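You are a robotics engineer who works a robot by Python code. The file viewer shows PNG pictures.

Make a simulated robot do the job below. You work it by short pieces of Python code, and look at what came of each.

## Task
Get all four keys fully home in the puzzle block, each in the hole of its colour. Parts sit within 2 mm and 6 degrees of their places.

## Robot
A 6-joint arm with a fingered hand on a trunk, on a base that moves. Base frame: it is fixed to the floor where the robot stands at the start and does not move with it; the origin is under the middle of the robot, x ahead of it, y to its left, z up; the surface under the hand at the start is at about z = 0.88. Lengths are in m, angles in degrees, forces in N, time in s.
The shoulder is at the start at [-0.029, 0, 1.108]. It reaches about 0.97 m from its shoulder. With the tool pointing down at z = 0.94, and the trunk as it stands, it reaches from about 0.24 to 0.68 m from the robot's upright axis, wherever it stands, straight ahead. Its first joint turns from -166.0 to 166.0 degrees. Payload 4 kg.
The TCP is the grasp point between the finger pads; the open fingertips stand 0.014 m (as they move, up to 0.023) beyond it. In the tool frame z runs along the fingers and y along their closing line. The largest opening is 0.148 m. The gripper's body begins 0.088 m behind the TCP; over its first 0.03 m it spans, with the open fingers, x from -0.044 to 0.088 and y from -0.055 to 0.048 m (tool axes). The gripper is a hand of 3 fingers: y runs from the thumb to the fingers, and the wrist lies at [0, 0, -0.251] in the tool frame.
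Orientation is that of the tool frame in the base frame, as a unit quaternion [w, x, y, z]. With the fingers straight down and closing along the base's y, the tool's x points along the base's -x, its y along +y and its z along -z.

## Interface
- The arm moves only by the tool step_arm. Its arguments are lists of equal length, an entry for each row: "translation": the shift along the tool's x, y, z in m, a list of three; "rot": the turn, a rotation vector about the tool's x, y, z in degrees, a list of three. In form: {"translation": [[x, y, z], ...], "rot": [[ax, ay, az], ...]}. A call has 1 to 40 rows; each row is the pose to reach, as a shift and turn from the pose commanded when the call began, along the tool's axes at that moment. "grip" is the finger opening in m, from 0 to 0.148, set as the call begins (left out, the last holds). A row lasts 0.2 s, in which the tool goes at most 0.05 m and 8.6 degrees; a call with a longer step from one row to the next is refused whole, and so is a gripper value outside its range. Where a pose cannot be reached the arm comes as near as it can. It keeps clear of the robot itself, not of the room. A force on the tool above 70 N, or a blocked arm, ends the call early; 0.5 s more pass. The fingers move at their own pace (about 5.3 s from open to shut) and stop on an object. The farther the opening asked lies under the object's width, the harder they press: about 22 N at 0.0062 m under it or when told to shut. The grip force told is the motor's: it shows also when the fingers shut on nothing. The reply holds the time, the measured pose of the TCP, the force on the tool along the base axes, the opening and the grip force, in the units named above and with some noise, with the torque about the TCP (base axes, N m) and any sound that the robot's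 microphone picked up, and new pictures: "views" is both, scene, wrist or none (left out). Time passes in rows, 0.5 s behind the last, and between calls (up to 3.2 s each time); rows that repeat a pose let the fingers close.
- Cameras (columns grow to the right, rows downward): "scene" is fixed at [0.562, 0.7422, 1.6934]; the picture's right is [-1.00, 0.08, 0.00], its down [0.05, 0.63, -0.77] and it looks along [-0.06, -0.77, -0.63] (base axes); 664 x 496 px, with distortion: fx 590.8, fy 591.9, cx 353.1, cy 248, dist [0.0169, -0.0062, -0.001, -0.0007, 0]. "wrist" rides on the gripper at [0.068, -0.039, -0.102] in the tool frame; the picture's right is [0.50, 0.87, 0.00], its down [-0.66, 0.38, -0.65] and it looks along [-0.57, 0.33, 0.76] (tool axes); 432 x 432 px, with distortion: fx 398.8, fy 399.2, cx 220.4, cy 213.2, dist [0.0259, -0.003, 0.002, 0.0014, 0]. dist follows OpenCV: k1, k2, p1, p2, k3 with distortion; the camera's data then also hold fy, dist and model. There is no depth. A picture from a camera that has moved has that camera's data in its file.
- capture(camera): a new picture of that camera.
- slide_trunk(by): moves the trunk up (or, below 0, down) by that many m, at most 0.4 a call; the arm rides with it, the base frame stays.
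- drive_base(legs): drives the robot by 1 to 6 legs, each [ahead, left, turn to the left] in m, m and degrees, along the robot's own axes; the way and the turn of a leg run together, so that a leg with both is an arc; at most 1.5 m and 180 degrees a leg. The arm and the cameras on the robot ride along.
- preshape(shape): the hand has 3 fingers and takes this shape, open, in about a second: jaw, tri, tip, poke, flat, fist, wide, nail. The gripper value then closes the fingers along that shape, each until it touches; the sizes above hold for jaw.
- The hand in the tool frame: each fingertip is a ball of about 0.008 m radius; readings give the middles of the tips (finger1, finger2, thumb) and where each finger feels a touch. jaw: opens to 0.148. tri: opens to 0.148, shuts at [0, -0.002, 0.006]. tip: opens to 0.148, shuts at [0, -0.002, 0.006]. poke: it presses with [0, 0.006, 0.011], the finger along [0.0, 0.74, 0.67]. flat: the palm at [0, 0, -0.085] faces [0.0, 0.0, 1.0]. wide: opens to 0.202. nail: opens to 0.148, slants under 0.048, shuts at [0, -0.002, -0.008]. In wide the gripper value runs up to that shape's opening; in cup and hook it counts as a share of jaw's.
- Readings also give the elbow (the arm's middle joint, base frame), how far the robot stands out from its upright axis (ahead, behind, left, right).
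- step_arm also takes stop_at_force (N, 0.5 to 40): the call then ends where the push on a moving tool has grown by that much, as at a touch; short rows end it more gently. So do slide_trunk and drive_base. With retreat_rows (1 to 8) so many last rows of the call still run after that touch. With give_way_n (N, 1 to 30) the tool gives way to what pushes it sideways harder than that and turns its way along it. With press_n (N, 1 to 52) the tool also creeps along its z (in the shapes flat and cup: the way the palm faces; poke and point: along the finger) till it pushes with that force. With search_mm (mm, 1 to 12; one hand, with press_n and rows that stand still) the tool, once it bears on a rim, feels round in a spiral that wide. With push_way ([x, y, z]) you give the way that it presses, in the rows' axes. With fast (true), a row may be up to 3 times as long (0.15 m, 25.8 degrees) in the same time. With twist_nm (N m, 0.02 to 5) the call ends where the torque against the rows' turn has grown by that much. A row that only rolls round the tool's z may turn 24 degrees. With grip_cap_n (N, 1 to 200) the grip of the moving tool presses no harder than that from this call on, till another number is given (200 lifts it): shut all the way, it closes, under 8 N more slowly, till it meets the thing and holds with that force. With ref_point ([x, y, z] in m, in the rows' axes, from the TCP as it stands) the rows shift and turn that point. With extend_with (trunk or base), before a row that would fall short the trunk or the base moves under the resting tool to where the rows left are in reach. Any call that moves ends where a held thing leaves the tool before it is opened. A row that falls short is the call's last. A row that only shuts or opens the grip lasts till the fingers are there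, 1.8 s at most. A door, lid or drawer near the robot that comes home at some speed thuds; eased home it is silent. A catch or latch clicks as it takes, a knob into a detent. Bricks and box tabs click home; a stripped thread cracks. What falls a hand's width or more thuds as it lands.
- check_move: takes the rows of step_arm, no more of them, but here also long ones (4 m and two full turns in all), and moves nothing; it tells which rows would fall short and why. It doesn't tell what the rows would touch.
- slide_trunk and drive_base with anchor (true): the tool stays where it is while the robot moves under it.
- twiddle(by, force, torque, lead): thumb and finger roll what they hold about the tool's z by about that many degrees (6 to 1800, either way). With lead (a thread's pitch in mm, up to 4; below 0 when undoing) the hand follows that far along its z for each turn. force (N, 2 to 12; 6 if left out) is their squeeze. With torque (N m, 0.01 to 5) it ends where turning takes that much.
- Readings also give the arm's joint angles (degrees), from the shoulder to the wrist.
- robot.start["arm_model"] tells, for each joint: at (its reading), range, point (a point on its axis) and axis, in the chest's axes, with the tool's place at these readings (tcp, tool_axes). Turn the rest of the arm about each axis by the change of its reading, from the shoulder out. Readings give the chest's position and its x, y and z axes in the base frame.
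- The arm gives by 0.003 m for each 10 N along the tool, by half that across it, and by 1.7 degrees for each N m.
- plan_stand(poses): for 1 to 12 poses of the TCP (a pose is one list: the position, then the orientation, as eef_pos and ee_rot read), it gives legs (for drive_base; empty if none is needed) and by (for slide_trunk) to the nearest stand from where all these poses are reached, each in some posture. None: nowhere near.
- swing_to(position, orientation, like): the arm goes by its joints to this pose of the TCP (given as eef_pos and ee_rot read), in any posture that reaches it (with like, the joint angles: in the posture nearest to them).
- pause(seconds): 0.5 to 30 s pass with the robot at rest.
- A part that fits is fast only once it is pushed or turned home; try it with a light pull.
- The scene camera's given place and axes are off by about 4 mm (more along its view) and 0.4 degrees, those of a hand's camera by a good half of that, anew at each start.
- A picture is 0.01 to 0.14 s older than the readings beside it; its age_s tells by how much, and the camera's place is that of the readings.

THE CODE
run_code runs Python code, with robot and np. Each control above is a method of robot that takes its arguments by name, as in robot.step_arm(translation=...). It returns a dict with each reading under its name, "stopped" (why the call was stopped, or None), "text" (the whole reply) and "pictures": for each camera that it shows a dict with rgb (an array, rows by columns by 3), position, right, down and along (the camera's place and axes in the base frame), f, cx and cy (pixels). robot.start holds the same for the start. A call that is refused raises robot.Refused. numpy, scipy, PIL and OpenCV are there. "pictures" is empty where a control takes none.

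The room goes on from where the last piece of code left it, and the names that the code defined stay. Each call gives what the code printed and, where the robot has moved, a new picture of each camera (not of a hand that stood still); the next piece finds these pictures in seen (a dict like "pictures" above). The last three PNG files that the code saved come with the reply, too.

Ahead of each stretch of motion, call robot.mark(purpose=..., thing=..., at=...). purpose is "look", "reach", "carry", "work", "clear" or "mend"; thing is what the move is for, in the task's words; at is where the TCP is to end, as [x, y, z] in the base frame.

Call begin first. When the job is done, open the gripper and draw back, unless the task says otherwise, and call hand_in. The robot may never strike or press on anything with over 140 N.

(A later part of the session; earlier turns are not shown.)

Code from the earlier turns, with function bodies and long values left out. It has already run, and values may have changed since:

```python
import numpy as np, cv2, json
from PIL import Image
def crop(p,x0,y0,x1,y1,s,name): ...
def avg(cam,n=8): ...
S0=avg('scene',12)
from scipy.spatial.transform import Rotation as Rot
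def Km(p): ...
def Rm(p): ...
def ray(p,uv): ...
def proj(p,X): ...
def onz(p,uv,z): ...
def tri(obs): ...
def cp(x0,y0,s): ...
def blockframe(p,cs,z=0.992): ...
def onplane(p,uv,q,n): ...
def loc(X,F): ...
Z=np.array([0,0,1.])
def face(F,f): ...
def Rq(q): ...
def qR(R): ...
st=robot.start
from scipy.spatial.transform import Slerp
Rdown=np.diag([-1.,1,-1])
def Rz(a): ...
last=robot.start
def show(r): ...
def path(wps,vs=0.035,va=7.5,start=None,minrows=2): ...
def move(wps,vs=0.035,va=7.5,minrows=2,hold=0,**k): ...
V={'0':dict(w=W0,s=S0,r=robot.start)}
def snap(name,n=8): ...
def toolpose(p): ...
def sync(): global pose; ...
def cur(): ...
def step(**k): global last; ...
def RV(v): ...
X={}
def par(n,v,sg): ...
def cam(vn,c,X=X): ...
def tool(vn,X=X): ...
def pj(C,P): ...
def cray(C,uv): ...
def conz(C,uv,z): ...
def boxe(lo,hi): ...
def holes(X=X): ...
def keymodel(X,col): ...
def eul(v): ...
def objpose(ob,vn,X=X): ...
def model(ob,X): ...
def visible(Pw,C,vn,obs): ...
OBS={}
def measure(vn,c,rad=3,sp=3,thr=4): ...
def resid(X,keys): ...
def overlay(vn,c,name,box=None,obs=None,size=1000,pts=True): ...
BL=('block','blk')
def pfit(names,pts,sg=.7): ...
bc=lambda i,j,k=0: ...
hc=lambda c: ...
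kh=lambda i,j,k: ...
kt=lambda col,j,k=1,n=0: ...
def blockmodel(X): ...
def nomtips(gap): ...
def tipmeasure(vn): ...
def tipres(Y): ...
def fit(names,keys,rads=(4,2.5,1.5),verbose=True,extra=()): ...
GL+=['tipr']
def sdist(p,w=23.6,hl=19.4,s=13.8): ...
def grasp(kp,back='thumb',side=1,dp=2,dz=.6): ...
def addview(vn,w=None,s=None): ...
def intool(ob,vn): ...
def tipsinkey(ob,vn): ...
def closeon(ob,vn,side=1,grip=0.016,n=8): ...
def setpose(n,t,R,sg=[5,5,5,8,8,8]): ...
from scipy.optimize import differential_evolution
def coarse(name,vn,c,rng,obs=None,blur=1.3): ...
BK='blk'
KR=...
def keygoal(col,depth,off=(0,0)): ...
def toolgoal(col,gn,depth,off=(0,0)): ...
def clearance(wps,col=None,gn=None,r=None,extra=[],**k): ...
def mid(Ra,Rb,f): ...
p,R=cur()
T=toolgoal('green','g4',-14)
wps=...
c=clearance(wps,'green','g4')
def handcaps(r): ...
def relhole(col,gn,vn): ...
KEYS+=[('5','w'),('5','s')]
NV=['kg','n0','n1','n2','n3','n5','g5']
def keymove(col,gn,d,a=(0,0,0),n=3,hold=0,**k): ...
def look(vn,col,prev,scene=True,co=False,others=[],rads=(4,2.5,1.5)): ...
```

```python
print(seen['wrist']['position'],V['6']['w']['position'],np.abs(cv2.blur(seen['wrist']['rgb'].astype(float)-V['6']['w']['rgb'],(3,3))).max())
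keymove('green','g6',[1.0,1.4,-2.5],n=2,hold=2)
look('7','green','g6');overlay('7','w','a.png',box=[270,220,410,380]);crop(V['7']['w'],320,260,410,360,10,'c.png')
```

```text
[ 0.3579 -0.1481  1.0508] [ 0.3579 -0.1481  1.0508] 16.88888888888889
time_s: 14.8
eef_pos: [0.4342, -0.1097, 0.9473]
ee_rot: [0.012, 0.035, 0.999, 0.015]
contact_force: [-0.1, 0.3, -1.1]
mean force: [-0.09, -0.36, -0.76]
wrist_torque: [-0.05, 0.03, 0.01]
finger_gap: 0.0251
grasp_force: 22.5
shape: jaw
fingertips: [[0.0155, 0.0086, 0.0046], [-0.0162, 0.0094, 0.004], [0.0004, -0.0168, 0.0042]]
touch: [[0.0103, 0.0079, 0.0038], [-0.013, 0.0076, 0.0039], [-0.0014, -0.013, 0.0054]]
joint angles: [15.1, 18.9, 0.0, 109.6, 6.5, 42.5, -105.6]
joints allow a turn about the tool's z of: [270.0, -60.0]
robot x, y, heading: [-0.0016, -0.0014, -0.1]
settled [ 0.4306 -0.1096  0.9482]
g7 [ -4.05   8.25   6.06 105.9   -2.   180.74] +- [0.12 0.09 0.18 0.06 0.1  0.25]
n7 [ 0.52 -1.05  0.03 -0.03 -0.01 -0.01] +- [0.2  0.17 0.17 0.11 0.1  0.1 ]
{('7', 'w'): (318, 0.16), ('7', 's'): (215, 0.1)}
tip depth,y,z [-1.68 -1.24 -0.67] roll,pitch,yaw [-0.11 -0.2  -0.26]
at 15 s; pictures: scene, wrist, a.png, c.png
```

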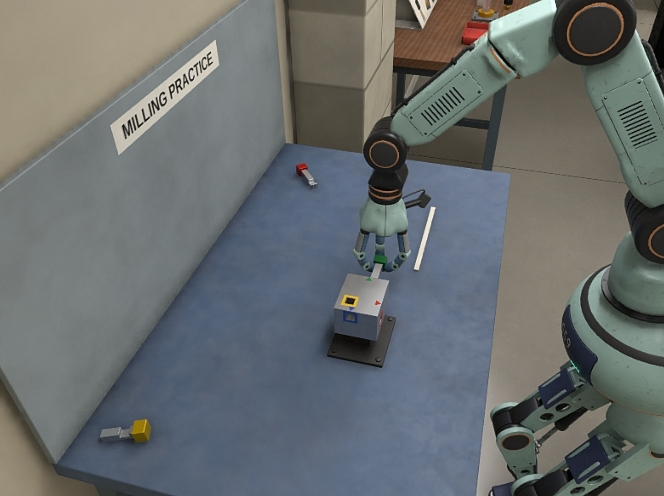

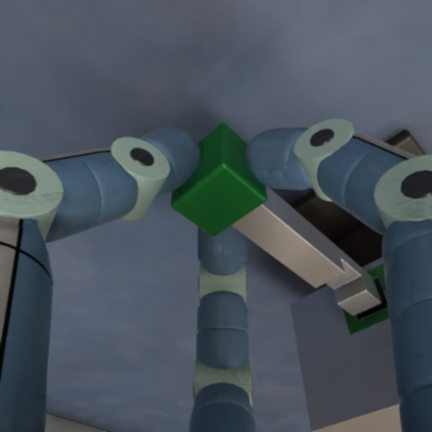

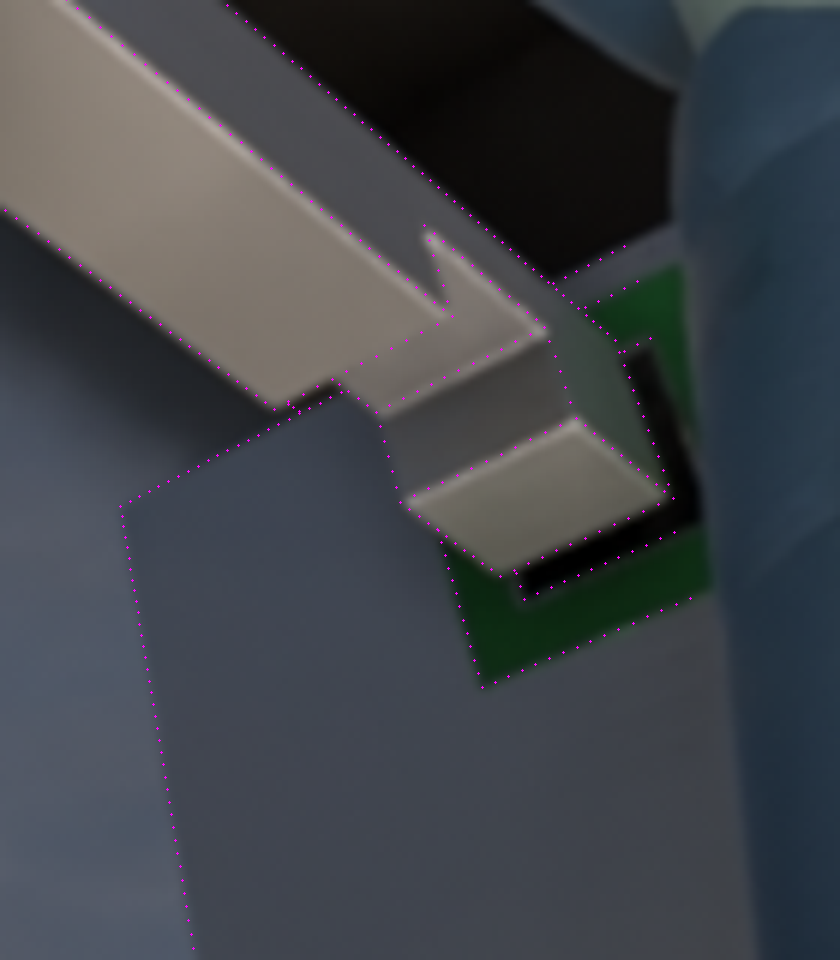

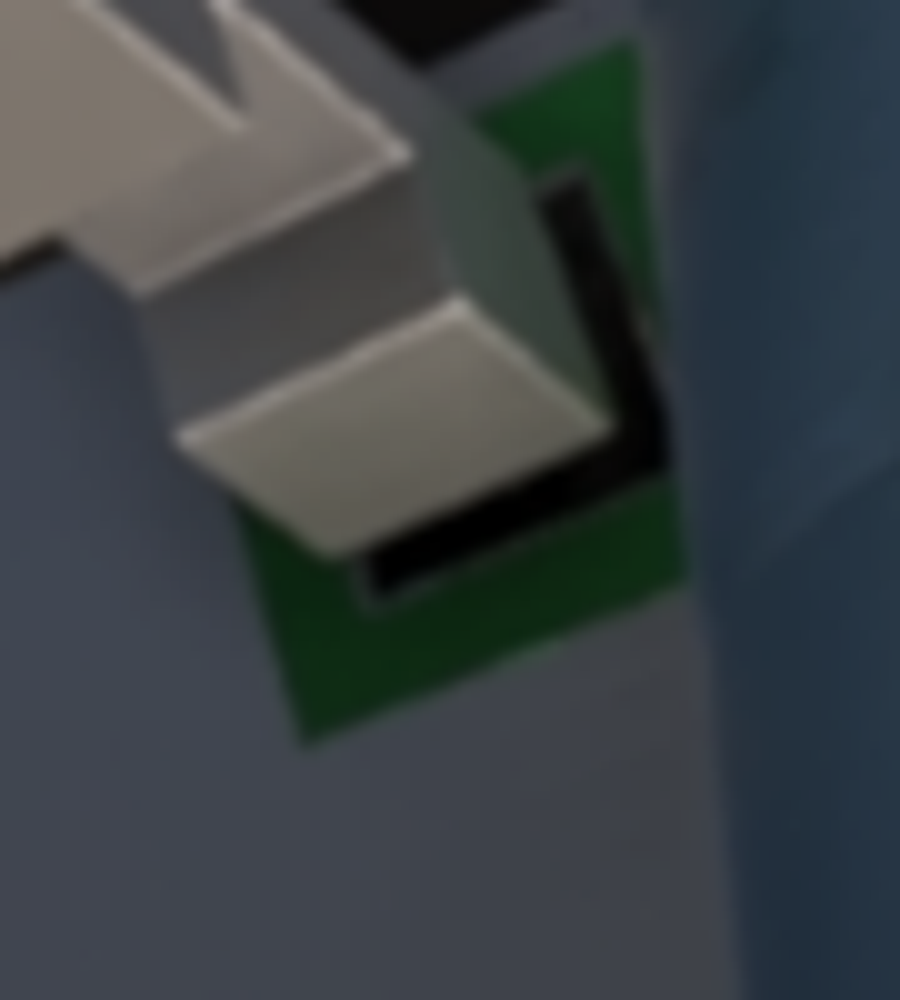

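```python
look('7b','green','g7');print(V['7b']['w']['position'],V['7']['w']['position'])
for i in range(5):
    p=robot.capture(camera='wrist')['pictures']['wrist'];print(p['age_s'],np.abs(cv2.blur(p['rgb'].astype(float)-V['7']['w']['rgb'],(3,3))).max(),np.abs(cv2.blur(p['rgb'].astype(float)-seen['wrist']['rgb'],(3,3))).max())
```

```text
g7b [ -4.05   8.26   6.06 105.91  -2.   180.76] +- [0.12 0.09 0.18 0.06 0.1  0.25]
n7b [ 0.53 -1.05  0.04 -0.03 -0.02 -0.01] +- [0.21 0.17 0.17 0.11 0.1  0.1 ]
{('7b', 'w'): (317, 0.16), ('7b', 's'): (215, 0.11)}
tip depth,y,z [-1.68 -1.24 -0.67] roll,pitch,yaw [-0.09 -0.19 -0.26]
[ 0.3577 -0.147   1.0474] [ 0.3577 -0.147   1.0474]
0.049 6.111111111111111 7.666666666666666
0.049 14.222222222222221 13.444444444444443
0.049 7.111111111111111 6.222222222222221
0.049 2.0 3.1111111111111107
0.049 13.666666666666666 14.888888888888888
at 15 s; pictures: none, as the robot has not moved
```

```python
def keyrows(col,ds,**k):
    p,R=cur();Q=R.T@keygoal(col,0)[1]
    r=step(translation=[(Q@np.array(d,float)/1000).tolist() for d in ds],rot=[[0,0,0]]*len(ds),**k)
    Rk=keygoal(col,0)[1];print('force in key axes',np.array(r.get('mean force',r['contact_force']))@Rk,'torque',np.array(r['wrist_torque'])@Rk);return r
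robot.mark(purpose='work',thing='green key',at=toolgoal('green','g7',40)[0].tolist())
keyrows('green',[[0,1.2,.5],[.7,1.2,.5],[1.5,1.2,.5],[2.5,1.2,.5],[4,1.2,.5],[6,1.2,.5],[8,1.2,.5]],stop_at_force=4)
look('8','green','g7');overlay('8','w','a.png',box=[270,220,410,380]);crop(V['8']['w'],320,260,410,360,10,'c.png')
```

```text
time_s: 16.6
eef_pos: [0.4353, -0.101, 0.9487]
ee_rot: [0.012, 0.035, 0.999, 0.015]
contact_force: [0.2, -0.2, -1.1]
wrist_torque: [-0.02, -0.01, 0.01]
finger_gap: 0.0251
grasp_force: 22.0
shape: jaw
fingertips: [[0.0155, 0.0086, 0.0046], [-0.0162, 0.0094, 0.004], [0.0004, -0.0168, 0.0042]]
touch: [[0.0107, 0.0084, 0.0035], [-0.0129, 0.0069, 0.0032], [-0.0009, -0.0129, 0.0048]]
joint angles: [13.9, 18.8, 0.0, 109.5, 6.1, 42.6, -104.2]
joints allow a turn about the tool's z of: [270.0, -60.0]
robot x, y, heading: [-0.0016, -0.0014, -0.1]
settled [ 0.4339 -0.1005  0.9488]
force in key axes [-0.121  -0.2557 -1.1   ] torque [-0.0161  0.0155  0.01  ]
g8 [ -4.02   8.2    5.97 105.95  -2.13 180.95] +- [0.12 0.09 0.18 0.07 0.11 0.24]
n8 [-0.82 -1.42  0.16 -0.08 -0.07 -0.01] +- [0.2  0.15 0.15 0.11 0.1  0.11]
{('8', 'w'): (332, 0.18), ('8', 's'): (212, 0.11)}
tip depth,y,z [ 7.17 -0.3  -0.06] roll,pitch,yaw [ 0.01 -0.08 -0.33]
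at 17 s; pictures: scene, wrist, a.png, c.png
```

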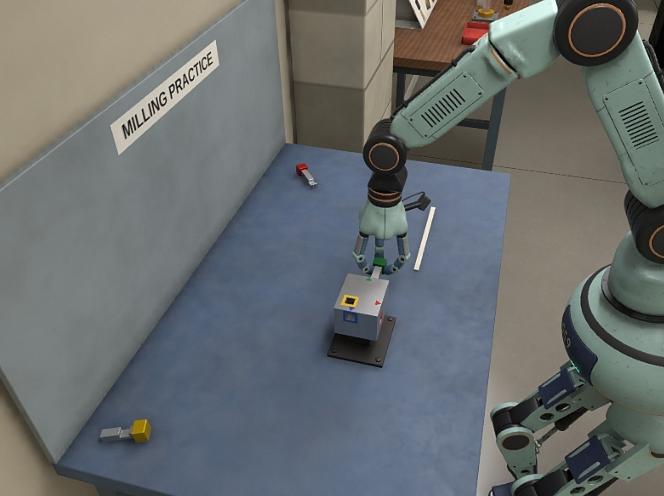

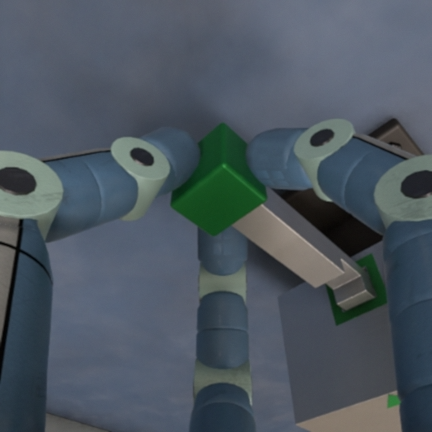

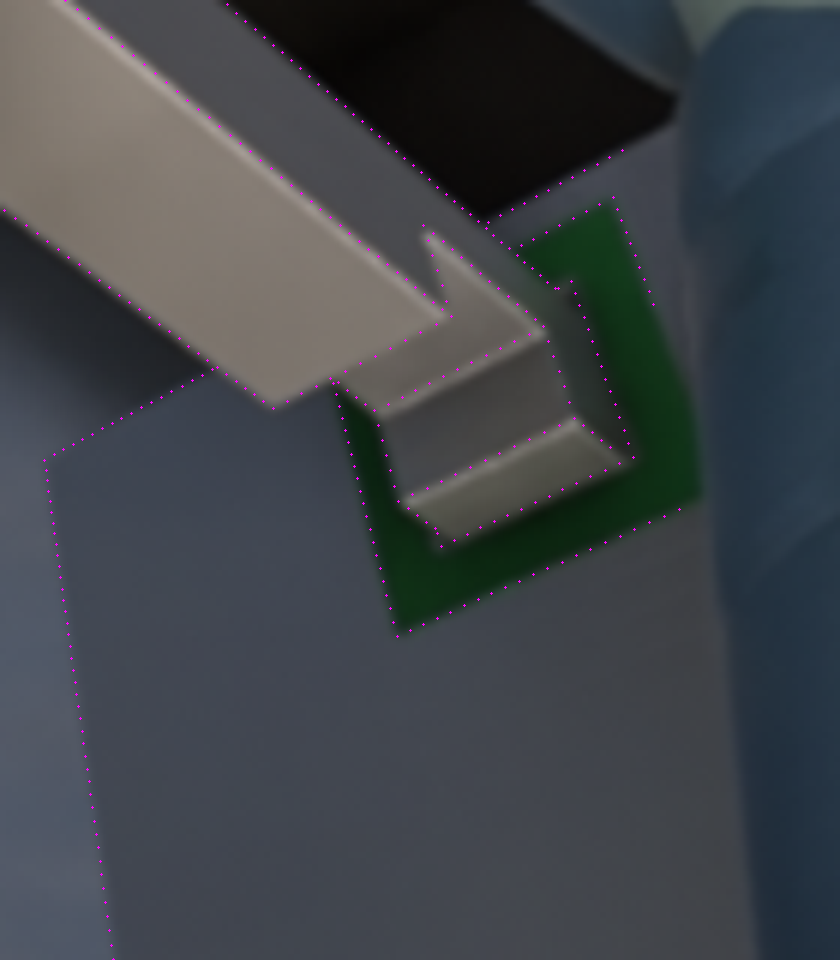

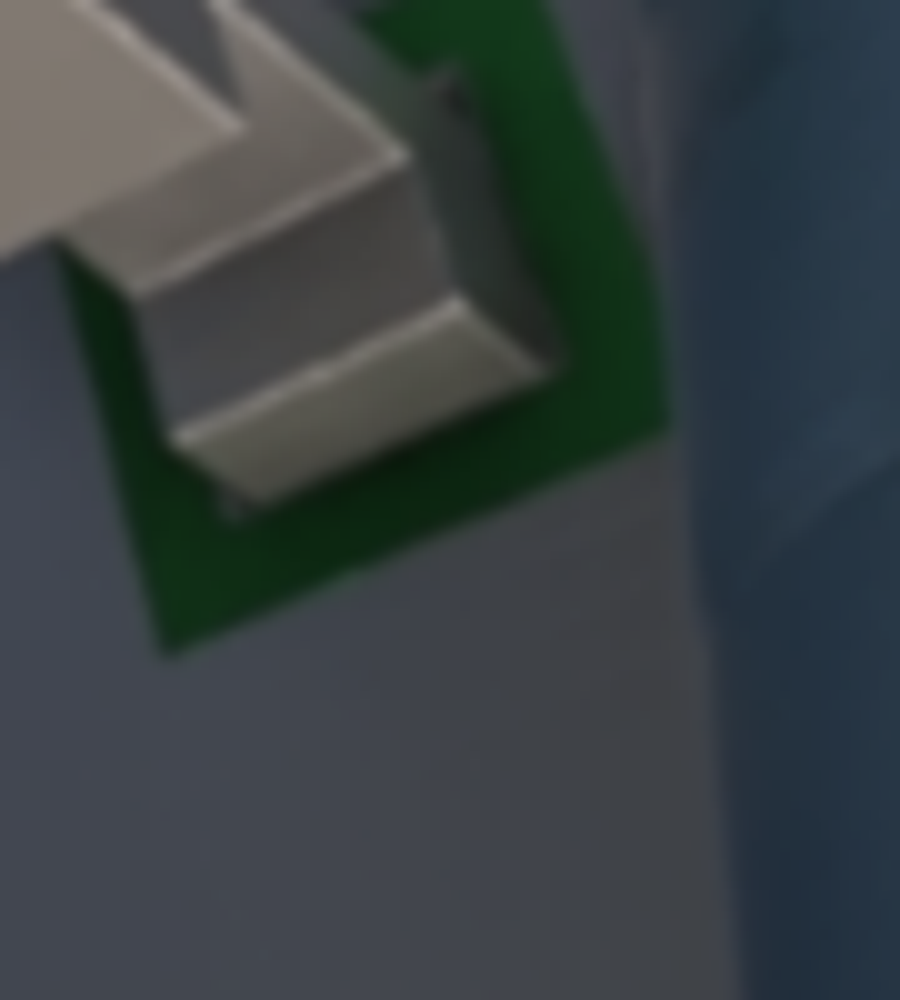

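```python
def fake(gap): return dict(fingertips=(nomtips(gap)/1000).tolist())
for d in(30,34,38,42): print(d,end=' ');clearance([toolgoal('green','g8',d)],r=fake(.040))
keyrows('green',[[d,0,0] for d in np.linspace(3,27,7)]+[[27,0,0]],stop_at_force=6)
look('9','green','g8');overlay('9','w','a.png',box=[0,0,432,432]);crop(V['9']['s'],320,190,440,330,7,'c.png')
```

```text
30 clear hand/key/table min [13.1 99.  54.5] at [0.8 0.  0. ] end [13.1 99.  54.9]
34 clear hand/key/table min [ 9.1 99.  54.5] at [0.8 0.  0. ] end [ 9.1 99.  54.9]
38 clear hand/key/table min [ 5.1 99.  54.5] at [0.83 0.   0.  ] end [ 5.1 99.  54.9]
42 clear hand/key/table min [ 1.1 99.  54.5] at [0.83 0.   0.  ] end [ 1.1 99.  54.9]
time_s: 18.7
eef_pos: [0.443, -0.076, 0.9496]
ee_rot: [0.012, 0.036, 0.999, 0.015]
contact_force: [-0.1, 0.1, -0.2]
wrist_torque: [0.0, -0.05, -0.03]
finger_gap: 0.0251
grasp_force: 21.5
shape: jaw
fingertips: [[0.0155, 0.0086, 0.0046], [-0.0162, 0.0094, 0.004], [0.0004, -0.0164, 0.0041]]
touch: [[0.0098, 0.008, 0.004], [-0.0131, 0.0067, 0.0048], [-0.0006, -0.0128, 0.0055]]
joint angles: [10.6, 19.1, 0.0, 108.9, 5.4, 42.6, -100.4]
joints allow a turn about the tool's z of: [270.0, -70.0]
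robot x, y, heading: [-0.0016, -0.0014, -0.1]
settled [ 0.4413 -0.0762  0.9489]
force in key axes [ 0.0605  0.1278 -0.2   ] torque [-0.0471 -0.0168 -0.03  ]
g9 [ -3.95   8.15   5.68 105.8   -1.38 181.14] +- [0.14 0.09 0.23 0.2  0.33 0.25]
n9 [ 0.19 -0.58 -0.68 -0.18 -0.04  0.01] +- [0.16 0.09 0.11 0.08 0.08 0.1 ]
{('9', 'w'): (277, 0.19), ('9', 's'): (204, 0.11)}
tip depth,y,z [33.61  0.42  0.35] roll,pitch,yaw [ 0.21 -0.72 -0.23]
at 19 s; pictures: scene, wrist, a.png, c.png
```

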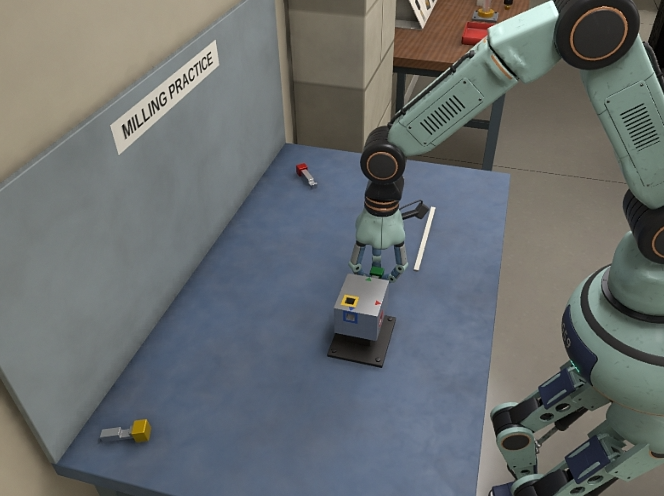

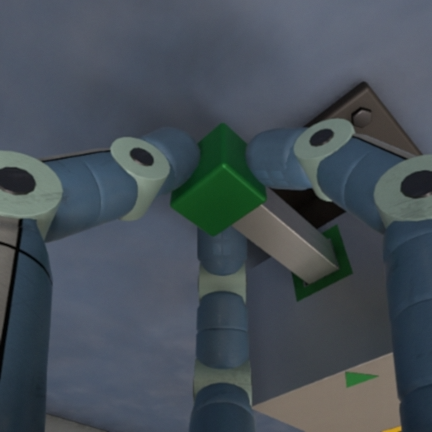

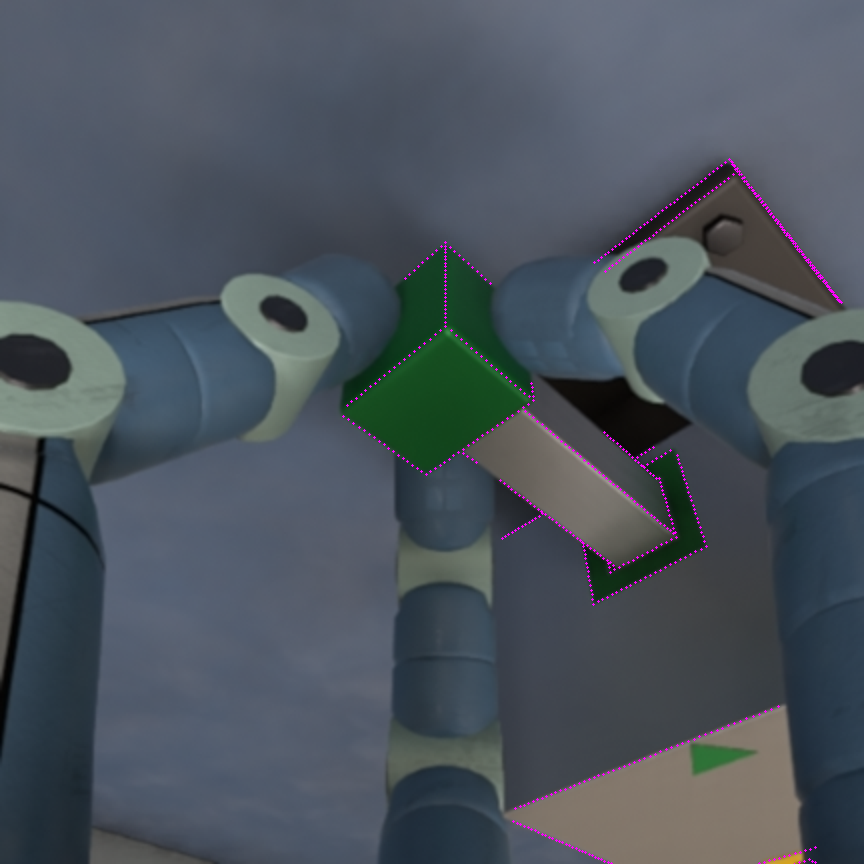

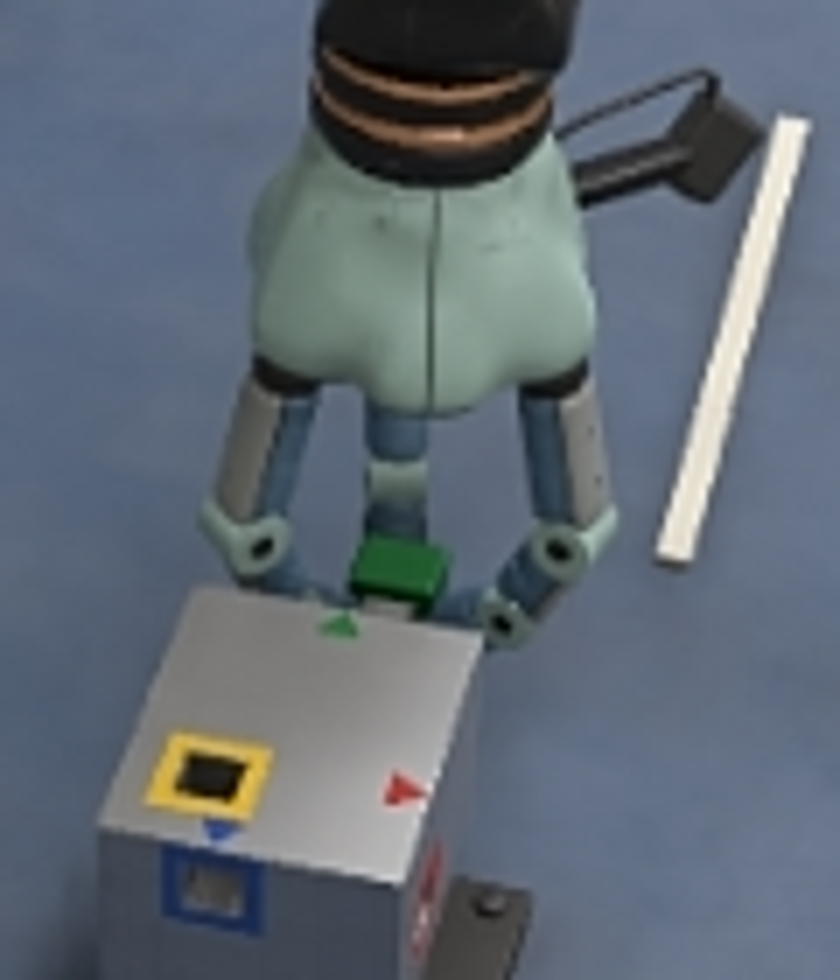

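```python
def Rx(a): return Rot.from_euler('x',a,degrees=True).as_matrix()
def Ry(a): return Rot.from_euler('y',a,degrees=True).as_matrix()
def pushpose(col,depth,R,tipc=(0,4,6),off=(0,0)):
    t,Rk=keygoal(col,depth,off);c=t-Rk[:,0]*(X['kd'][1]+8);return (c-R@np.array(tipc,float))/1000,R
Rk=keygoal('green',0)[1];Rp=Rk@Ry(-25)@Rz(-90)@Rdown;print(Rp)
A=pushpose('green',33.6-12,Rp);Bp=pushpose('green',80.5,Rp)
clearance([Bp],r=fake(0.0),start=A)
robot.mark(purpose='work',thing='green key',at=Bp[0].tolist())
step(translation=[[0,0,0]],rot=[[0,0,0]],grip=0.044)
p,R=cur()
move([(p+Rk@[-.006,-.004,0],R),(p+Rk@[-.040,-.004,0],mid(R,Rp,.25))],vs=.012)
move([A],va=4,grip=0.0)
snap('10');setpose('k10',*keygoal('green',33.6));addview('10',[('green','k10'),BL],[('green','k10'),BL]);fit(['k10','n10'],[('10','w'),('10','s')]);print(tipsinkey(('green','k10'),'10'))
overlay('10','w','a.png',box=[0,0,432,432])
```

```text
[[-0.9416  0.3051  0.1423]
 [ 0.3367  0.8534  0.3979]
 [-0.      0.4226 -0.9063]]
clear hand/key/table min [17.8 99.  51.1] at [0.89 0.   0.  ] end [17.8 99.  51.1]
time_s: 19.7
eef_pos: [0.4429, -0.0761, 0.9498]
ee_rot: [0.014, 0.035, 0.999, 0.018]
contact_force: [0.6, -0.4, -0.1]
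mean force: [-0.02, 0.05, 0.05]
wrist_torque: [0.01, 0.0, 0.01]
finger_gap: 0.0439
grasp_force: 0.0
shape: jaw
fingertips: [[0.0249, 0.0149, 0.0059], [-0.0264, 0.0144, 0.0056], [0.0, -0.03, 0.0059]]
joint angles: [10.7, 19.1, 0.0, 108.9, 5.4, 42.6, -100.5]
joints allow a turn about the tool's z of: [270.0, -70.0]
robot x, y, heading: [-0.0016, -0.0014, -0.1]
settled [ 0.4413 -0.0763  0.949 ]
time_s: 21.1
eef_pos: [0.4344, -0.1145, 0.9506]
ee_rot: [0.02, 0.066, 0.996, 0.064]
contact_force: [0.0, 0.5, -0.8]
wrist_torque: [-0.01, -0.02, -0.02]
finger_gap: 0.044
grasp_force: 0.1
shape: jaw
fingertips: [[0.0249, 0.0149, 0.0059], [-0.0264, 0.0144, 0.0056], [0.0, -0.03, 0.0059]]
joint angles: [18.6, 19.6, 0.0, 108.8, 14.9, 44.2, -111.5]
joints allow a turn about the tool's z of: [280.0, -60.0]
robot x, y, heading: [-0.0016, -0.0014, -0.1]
settled [ 0.4329 -0.1162  0.949 ]
time_s: 22.9
eef_pos: [0.4307, -0.1118, 0.9483]
ee_rot: [0.034, 0.167, 0.962, 0.215]
contact_force: [1.0, 0.1, -0.5]
wrist_torque: [0.0, 0.01, -0.04]
finger_gap: 0.0
grasp_force: 3.0
shape: jaw
fingertips: [[0.0076, 0.0052, 0.0067], [-0.0072, 0.004, 0.007], [-0.0003, -0.0073, 0.0066]]
joint angles: [27.3, 22.7, 0.0, 109.1, 38.1, 51.4, -124.5]
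joints allow a turn about the tool's z of: [290.0, -40.0]
robot x, y, heading: [-0.0016, -0.0014, -0.1]
settled [ 0.4308 -0.1121  0.9473]
k10 [448.96 -71.79 941.18  55.45   9.67  -1.83] +- [0.31 0.44 0.3  1.36 0.67 0.59]
n10 [-0.69 -0.41 -0.19 -0.03 -0.07  0.03] +- [0.27 0.27 0.3  0.12 0.11 0.11]
{('10', 'w'): (106, 0.14), ('10', 's'): (208, 0.11)}
[[-39.8911   0.8808  -4.5027]
 [-36.3593 -12.5176  -4.4066]
 [-47.6162  -8.3697 -11.3403]]
at 23 s; pictures: scene, wrist, a.png
```

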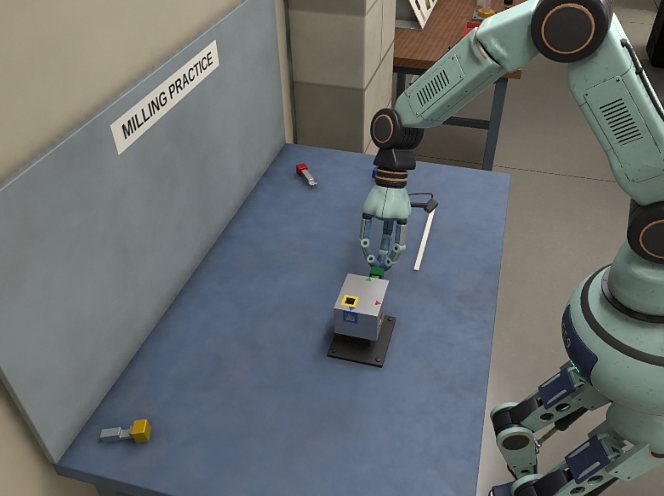

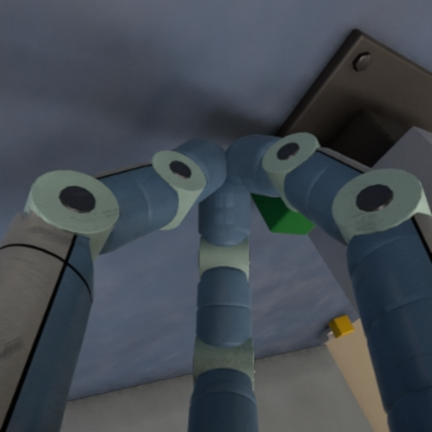

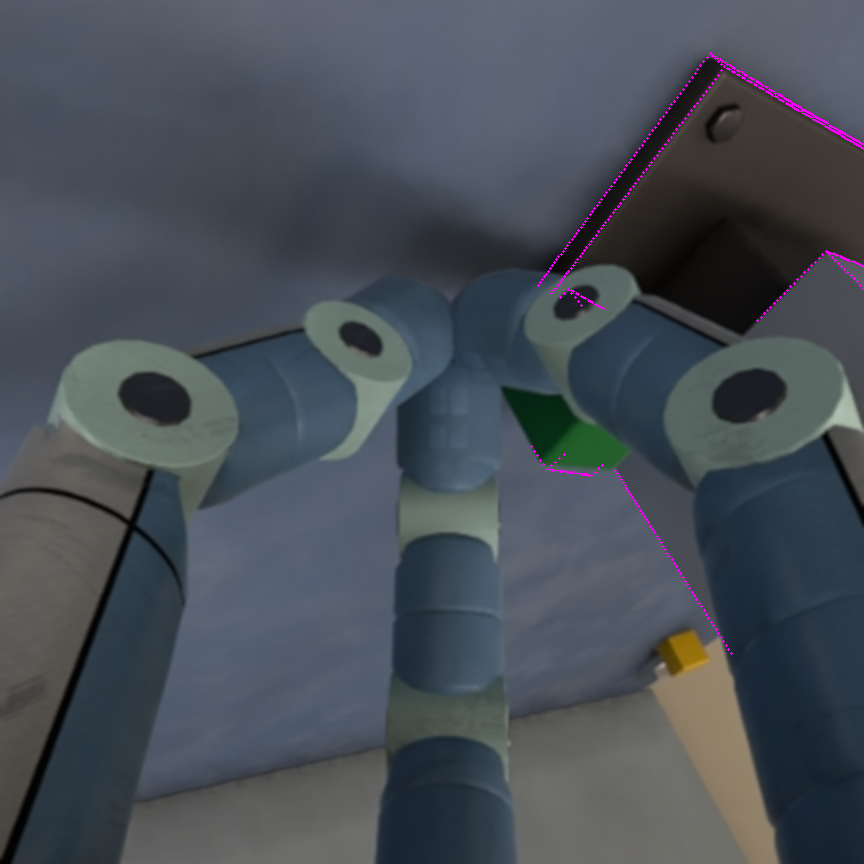

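```python
keyrows('green',[[5,0,0],[10,0,0],[15,0,.2],[20,0,.5],[25,0,.7],[30,0,.8],[35,0,.9],[40,0,1],[45,0,1],[50,0,1],[54,0,1],[57,0,1],[59,0,1],[61,0,1],[62.5,0,1],[64,0,1],[64,0,1]],stop_at_force=10)
def setrel(n,col,depth):
    t=holes()[col][0]+KR[col]@[depth-X['L'+col][0],0,0];sg=np.abs(KR[col][:,0])*6+.4
    par(n,np.r_[t,Rot.from_matrix(KR[col]).as_euler('ZYX',degrees=True)],np.r_[sg,.5,.5,.5])
def gapof(n,col): return -(X[n][:3]-holes()[col][0])@KR[col][:,0]
snap('11');setrel('ig','green',80.5);IG=('green','ig','blk');addview('11',[IG,BL],[IG,BL]);fit(['ig','n11'],[('11','w'),('11','s')]);print(gapof('ig','green'),tipsinkey(IG,'11'))
overlay('11','w','a.png',box=[0,0,432,432])
```

```text
time_s: 26.8
eef_pos: [0.4518, -0.0555, 0.9498]
ee_rot: [0.034, 0.167, 0.962, 0.215]
contact_force: [-1.8, -4.1, -0.3]
wrist_torque: [-0.08, 0.05, -0.02]
finger_gap: 0.0
grasp_force: 3.4
shape: jaw
fingertips: [[0.0065, 0.0026, 0.0061], [-0.0055, 0.0022, 0.0056], [-0.0001, -0.0088, 0.0075]]
touch: [-, [-0.0049, 0.002, 0.0075], -]
joint angles: [19.8, 21.8, 0.0, 109.8, 39.1, 48.0, -118.4]
elbow: [0.1828, -0.0576, 1.4148]
joints allow a turn about the tool's z of: [290.0, -50.0]
trunk travel left (down, up): [-0.26, 0.057]
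robot x, y, heading: [-0.0016, -0.0014, -0.1]
stands out: [0.497, 0.288, 0.357, 0.26]
chest position: [-0.0587, 0.0002, 1.1134]
chest axes: [[0.9892, 0.0002, -0.1466], [-0.0001, 1.0, 0.0005], [0.1466, -0.0005, 0.9892]]
stopped in row 17: the force on the tool changed by as much as was asked; the commanded pose now lies on the row's line, as far along as the tool got
settled [ 0.4514 -0.0556  0.9478]
force in key axes [-4.4667  0.3146 -0.3   ] torque [ 0.0201  0.0922 -0.02  ]
ig [ -2.92 -45.71 -43.66  89.96  -0.24   0.22] +- [0.23 0.44 0.23 0.46 0.45 0.44]
n11 [-1.27 -0.52  0.54  0.01  0.02 -0.05] +- [0.13 0.09 0.09 0.05 0.07 0.07]
{('11', 'w'): (186, 0.2), ('11', 's'): (201, 0.11)}
0.8395812689294219 [[-26.6926   7.841    0.9297]
 [-26.7     -6.0153   0.9013]
 [-37.5802   0.9289  -4.1382]]
at 27 s; pictures: scene, wrist, a.png
```

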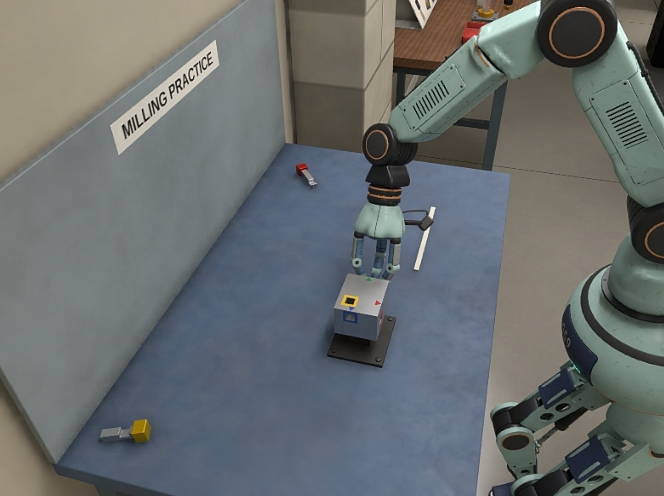

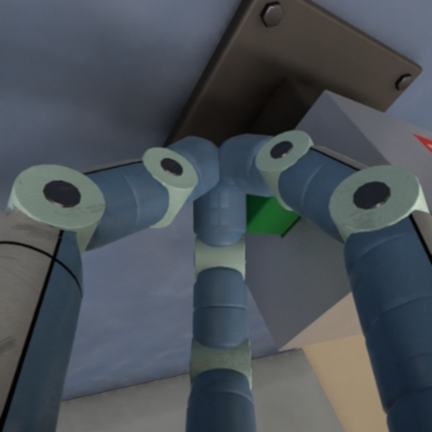

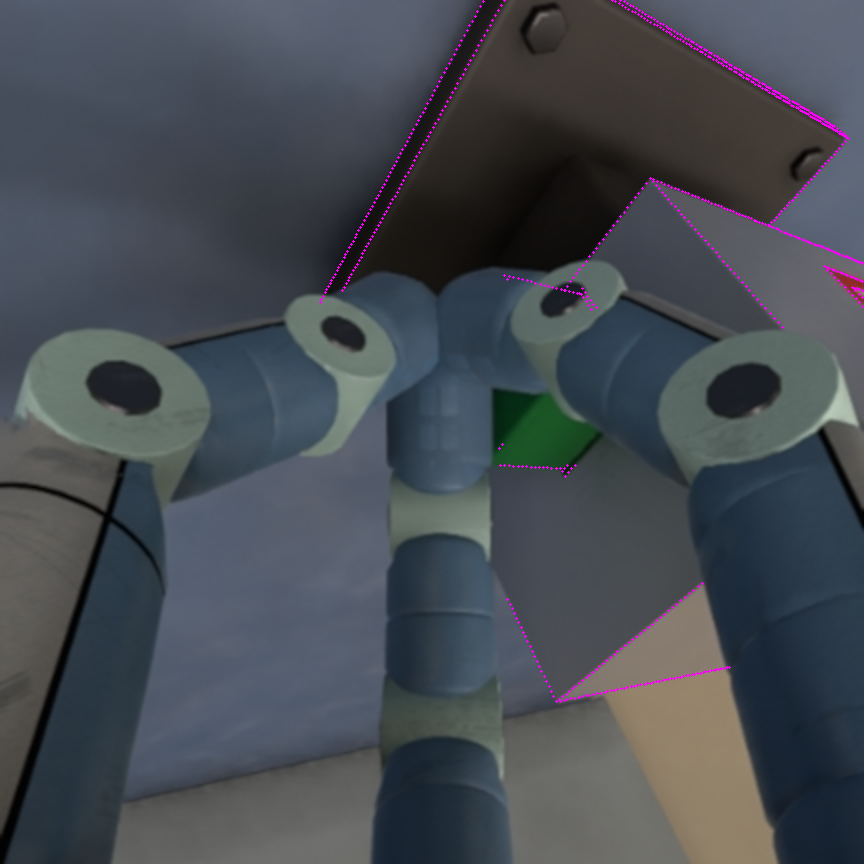

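```python
KEYS+=[('7','w'),('7','s'),('9','w'),('11','w')];NV+=['n7','g7','n9','g9','n11','ig']
fit(GL+NV,KEYS,rads=(1.5,),verbose=False);print({k:X[k].round(2) for k in GL+['kg']})
ZK=X['kg'][2];Cs=cam('0','s')
y=cp(90,405,13);r=cp(285,155,20);b=cp(365,155,20)
KRd=('red','kr');KY=('yellow','ky');KB=('blue','kb')
for n,col,yaw,uv,L in[('kr','red',112,r(372,266),73),('ky','yellow',2,y(559,290),52),('kb','blue',147,b(340,300),60)]:
    o=conz(Cs,uv,ZK+11.6);par(n,[o[0],o[1],ZK,yaw,np.degrees(5.3/L),0],[10,10,.5,8,.4,.2]);ob=(col,n)
    V['0'+n]=V['0'];addview('0'+n,None,[ob]);coarse(n,'0'+n,'s',[4,4,0,6,0,0],blur=.6);fit([n,'L'+col],[('0'+n,'s')],rads=(2,1.5,1.2))
overlay('0kr','s','a.png',size=700);overlay('0ky','s','b.png',size=700);overlay('0kb','s','c.png',size=700)
def P7(T): return [float(a) for a in list(T[0])+qR(T[1])]
def nominal(n,kp,back,side):
    G=grasp(kp,back,side);v=X[kp];setpose(n,(v[:3]-G[0]*1000)@G[1],G[1].T@eul(v[3:]));return G
for col,kp,back,side in[('red','kr','f1',-1),('yellow','ky','thumb',1),('yellow','ky','f1',-1),('blue','kb','thumb',1),('blue','kb','f1',-1)]:
    G=nominal('tmp',kp,back,side);T1=toolgoal(col,'tmp',-15);T2=toolgoal(col,'tmp',30)
    print(col,back,G[0],T1[0])
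    for nm,ps in[('grasp',[G,(G[0]+[0,0,.08],G[1])]),('ins',[T1,T2]),('all',[G,T1,T2])]:
        print('   ',nm,robot.plan_stand(poses=[P7(t) for t in ps])['text'])
```

```text
{'wc': array([ 0.27,  0.37,  2.05,  0.1 , -0.41, -0.07]), 'sc': array([ 5.25,  4.8 ,  5.83, -0.14,  0.25,  0.05]), 'blk': array([480.17,  16.82, 987.63, -19.67]), 'dim': array([74.63, 89.77, 59.76, 15.22, 25.  ]), 'plate': array([  99.18,  119.18, -102.72,   -2.69]), 'hg': array([ -2.5 , -43.89]), 'hr': array([ 14.97, -37.04]), 'hy': array([15.66, 21.96]), 'hb': array([  8.84, -14.24]), 'kd': array([23.19, 19.35, 13.73,  7.73]), 'Lgreen': array([80.14, 52.58, 67.43]), 'tipr': array([ 8.56, -0.46]), 'kg': array([399.59, 182.52, 889.6 , -22.75,   3.73,   0.04])}
coarse kr [ 1.  -3.   0.6]
kr [ 575.39 -537.74  889.6   112.14    4.05   -0.01] +- [0.59 1.69 0.5  1.18 0.39 0.2 ]
Lred [69.23 46.26 57.09] +- [1.69 1.75 2.06]
{('0kr', 's'): (17, 0.17)}
coarse ky [-1.   0.4 -2.8]
ky [845.56 190.   889.58  -0.14   5.72  -0.04] +- [0.29 0.41 0.5  0.57 0.39 0.2 ]
Lyellow [50.11  6.5  20.78] +- [0.57 3.   0.57]
{('0ky', 's'): (40, 0.16)}
coarse kb [1.  0.5 0.3]
kb [ 380.54 -510.09  889.6   148.49    5.08    0.01] +- [0.73 1.18 0.5  1.48 0.4  0.2 ]
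Lblue [60. 20. 30.] +- [4. 4. 4.]
{('0kb', 's'): (23, 0.13)}
red f1 [ 0.5778 -0.5444  0.8967] [0.3659 0.0806 0.9503]
    grasp legs: [[0.3, -0.15, 0.0], [0.0, 0.0, 15.0]]
by: -0.2
    ins legs: [[0.075, 0.0, 0.0]]
by: 0.0
    all legs: [[0.225, 0.0, 0.0]]
by: -0.1
yellow thumb [0.8387 0.1897 0.8969] [0.4962 0.0347 1.0603]
    grasp legs: [[0.675, 0.6, 0.0]]
by: 0.0
    ins legs: []
by: 0.0
    all legs: [[0.45, 0.675, 0.0]]
by: 0.0
yellow f1 [0.8387 0.1903 0.8969] [0.496  0.0342 1.0603]
    grasp legs: [[0.6, 0.675, 0.0]]
by: 0.0
    ins legs: []
by: 0.0
    all legs: [[0.45, 0.675, 0.0]]
by: 0.0
blue thumb [ 0.3866 -0.5135  0.8968] [0.5311 0.1339 0.98  ]
    grasp legs: [[0.075, -0.075, 0.0]]
by: 0.0
    ins legs: [[0.075, 0.0, 0.0]]
by: 0.0
    all legs: [[0.075, -0.075, 0.0]]
by: 0.0
blue f1 [ 0.3863 -0.514   0.8968] [0.5317 0.1337 0.98  ]
    grasp legs: [[0.075, -0.075, 0.0]]
by: 0.0
    ins legs: [[0.075, 0.0, 0.0]]
by: 0.0
    all legs: [[0.075, -0.075, 0.0]]
by: 0.0
at 27 s; pictures: scene, wrist, a.png, b.png, c.png
```

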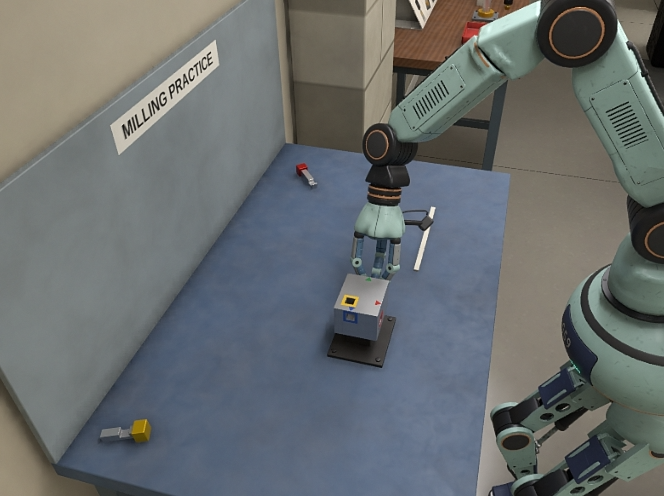

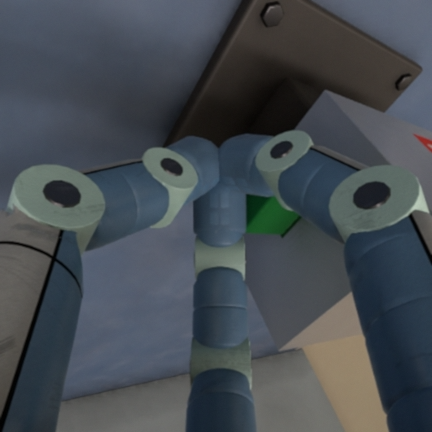

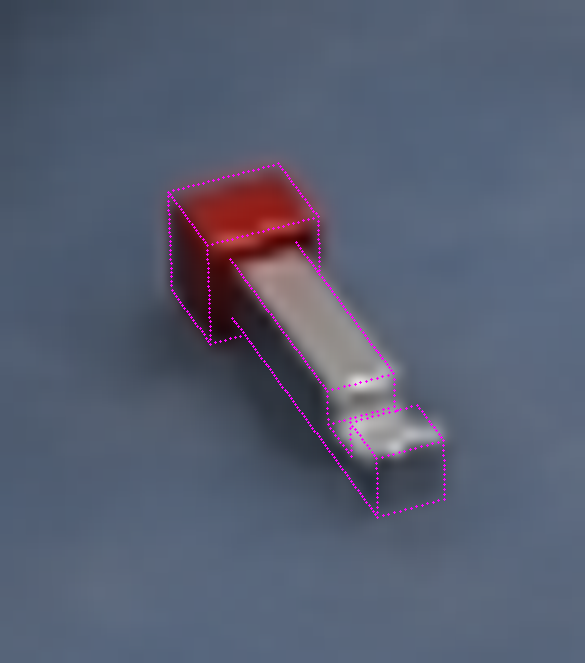

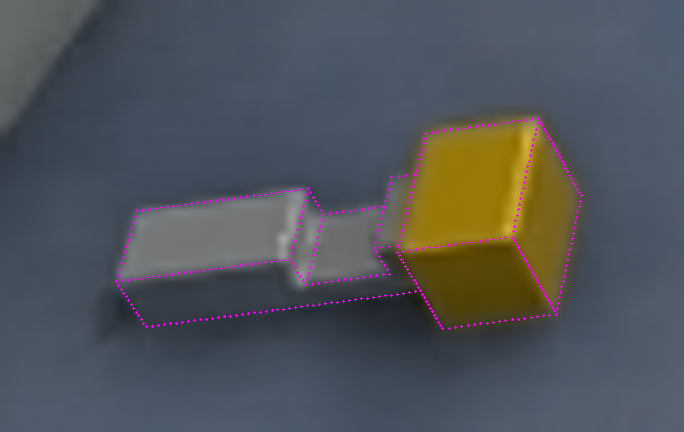

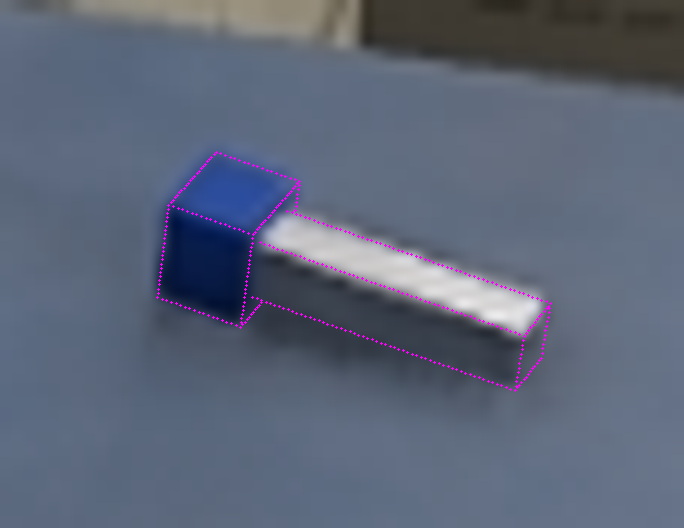

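```python
NT=Rz(X['blk'][3])
for nm,vn,c,us in[('panel s','0','s',[(285,144),(57,466),(170,305)]),('panel w1','1','w',[(30,359),(120,354),(300,347),(420,343)]),('panel w0','0','w',[(2,228),(100,287),(190,341)]),('edge','0','s',[(510,174),(477,490)]),('edge w2','2','w',[(66,2),(45,100)]),('end','0','w',[(260,375),(430,309)])]:
    print(nm,[(conz(cam(vn,c),u,878)@NT).round(0)[:2] for u in us])
print('red',X['kr'][:3]@NT,'yellow',X['ky'][:3]@NT,'blue',X['kb'][:3]@NT,'blk',X['blk'][:3]@NT)
t,R=tool('1');C=cam('1','s');n=R@[.5,.866,0];f=cp(380,130,7)
for u in[(980,415),(940,360),(860,490),(950,440),(900,370)]:
    o,d=cray(C,f(*u));q=(o+d*((t-o)@n)/(d@n)-t)@R;print(np.hypot(*q[:2]),q[2])
S_=V['1']['s'];im=np.array(crop(S_,444,120,664,496,3,'a.png'))
def mk(P,col):
    for u in pj(C,P): cv2.circle(im,tuple(int(a) for a in (u+.5-[444,120])*3),3,col,-1)
ch=np.array(st['chest position'])*1000;CA=np.array(st['chest axes']).T
mk([ch+CA@[30,0,z] for z in range(0,-500,-50)],(255,0,0))
for z,rr,col in[(-250,150,(255,255,0)),(-320,170,(0,255,0))]: mk([ch+CA@[rr*np.cos(a),rr*np.sin(a),z] for a in np.radians(range(0,360,6))],col)
Image.fromarray(im).save('a.png');crop(V['2']['w'],0,0,100,140,7,'b.png');crop(S0,220,0,420,220,5,'c.png')
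```

```text
panel s [array([ 821., -448.]), array([818., 539.]), array([821., 193.])]
panel w1 [array([ 820., -203.]), array([819., -56.]), array([822., 226.]), array([823., 404.])]
panel w0 [array([822., -26.]), array([822., 144.]), array([819., 352.])]
edge [array([ 217., -454.]), array([213., 417.])]
edge w2 [array([217., 313.]), array([217., 259.])]
end [array([796., 536.]), array([443., 538.])]
red [ 722.838  -312.6332  889.5958] yellow [732.2345 463.5764 889.5787] blue [ 530.0523 -352.2047  889.5953] blk [446.4735 177.495  987.6338]
103.31380780604013 -118.25142437517339
93.60138159991159 -128.94928203586193
83.41675112707966 -95.43506065099616
98.68300701780129 -111.21448523825272
86.45547572085428 -124.99115196446014
at 27 s; pictures: a.png, b.png, c.png
```

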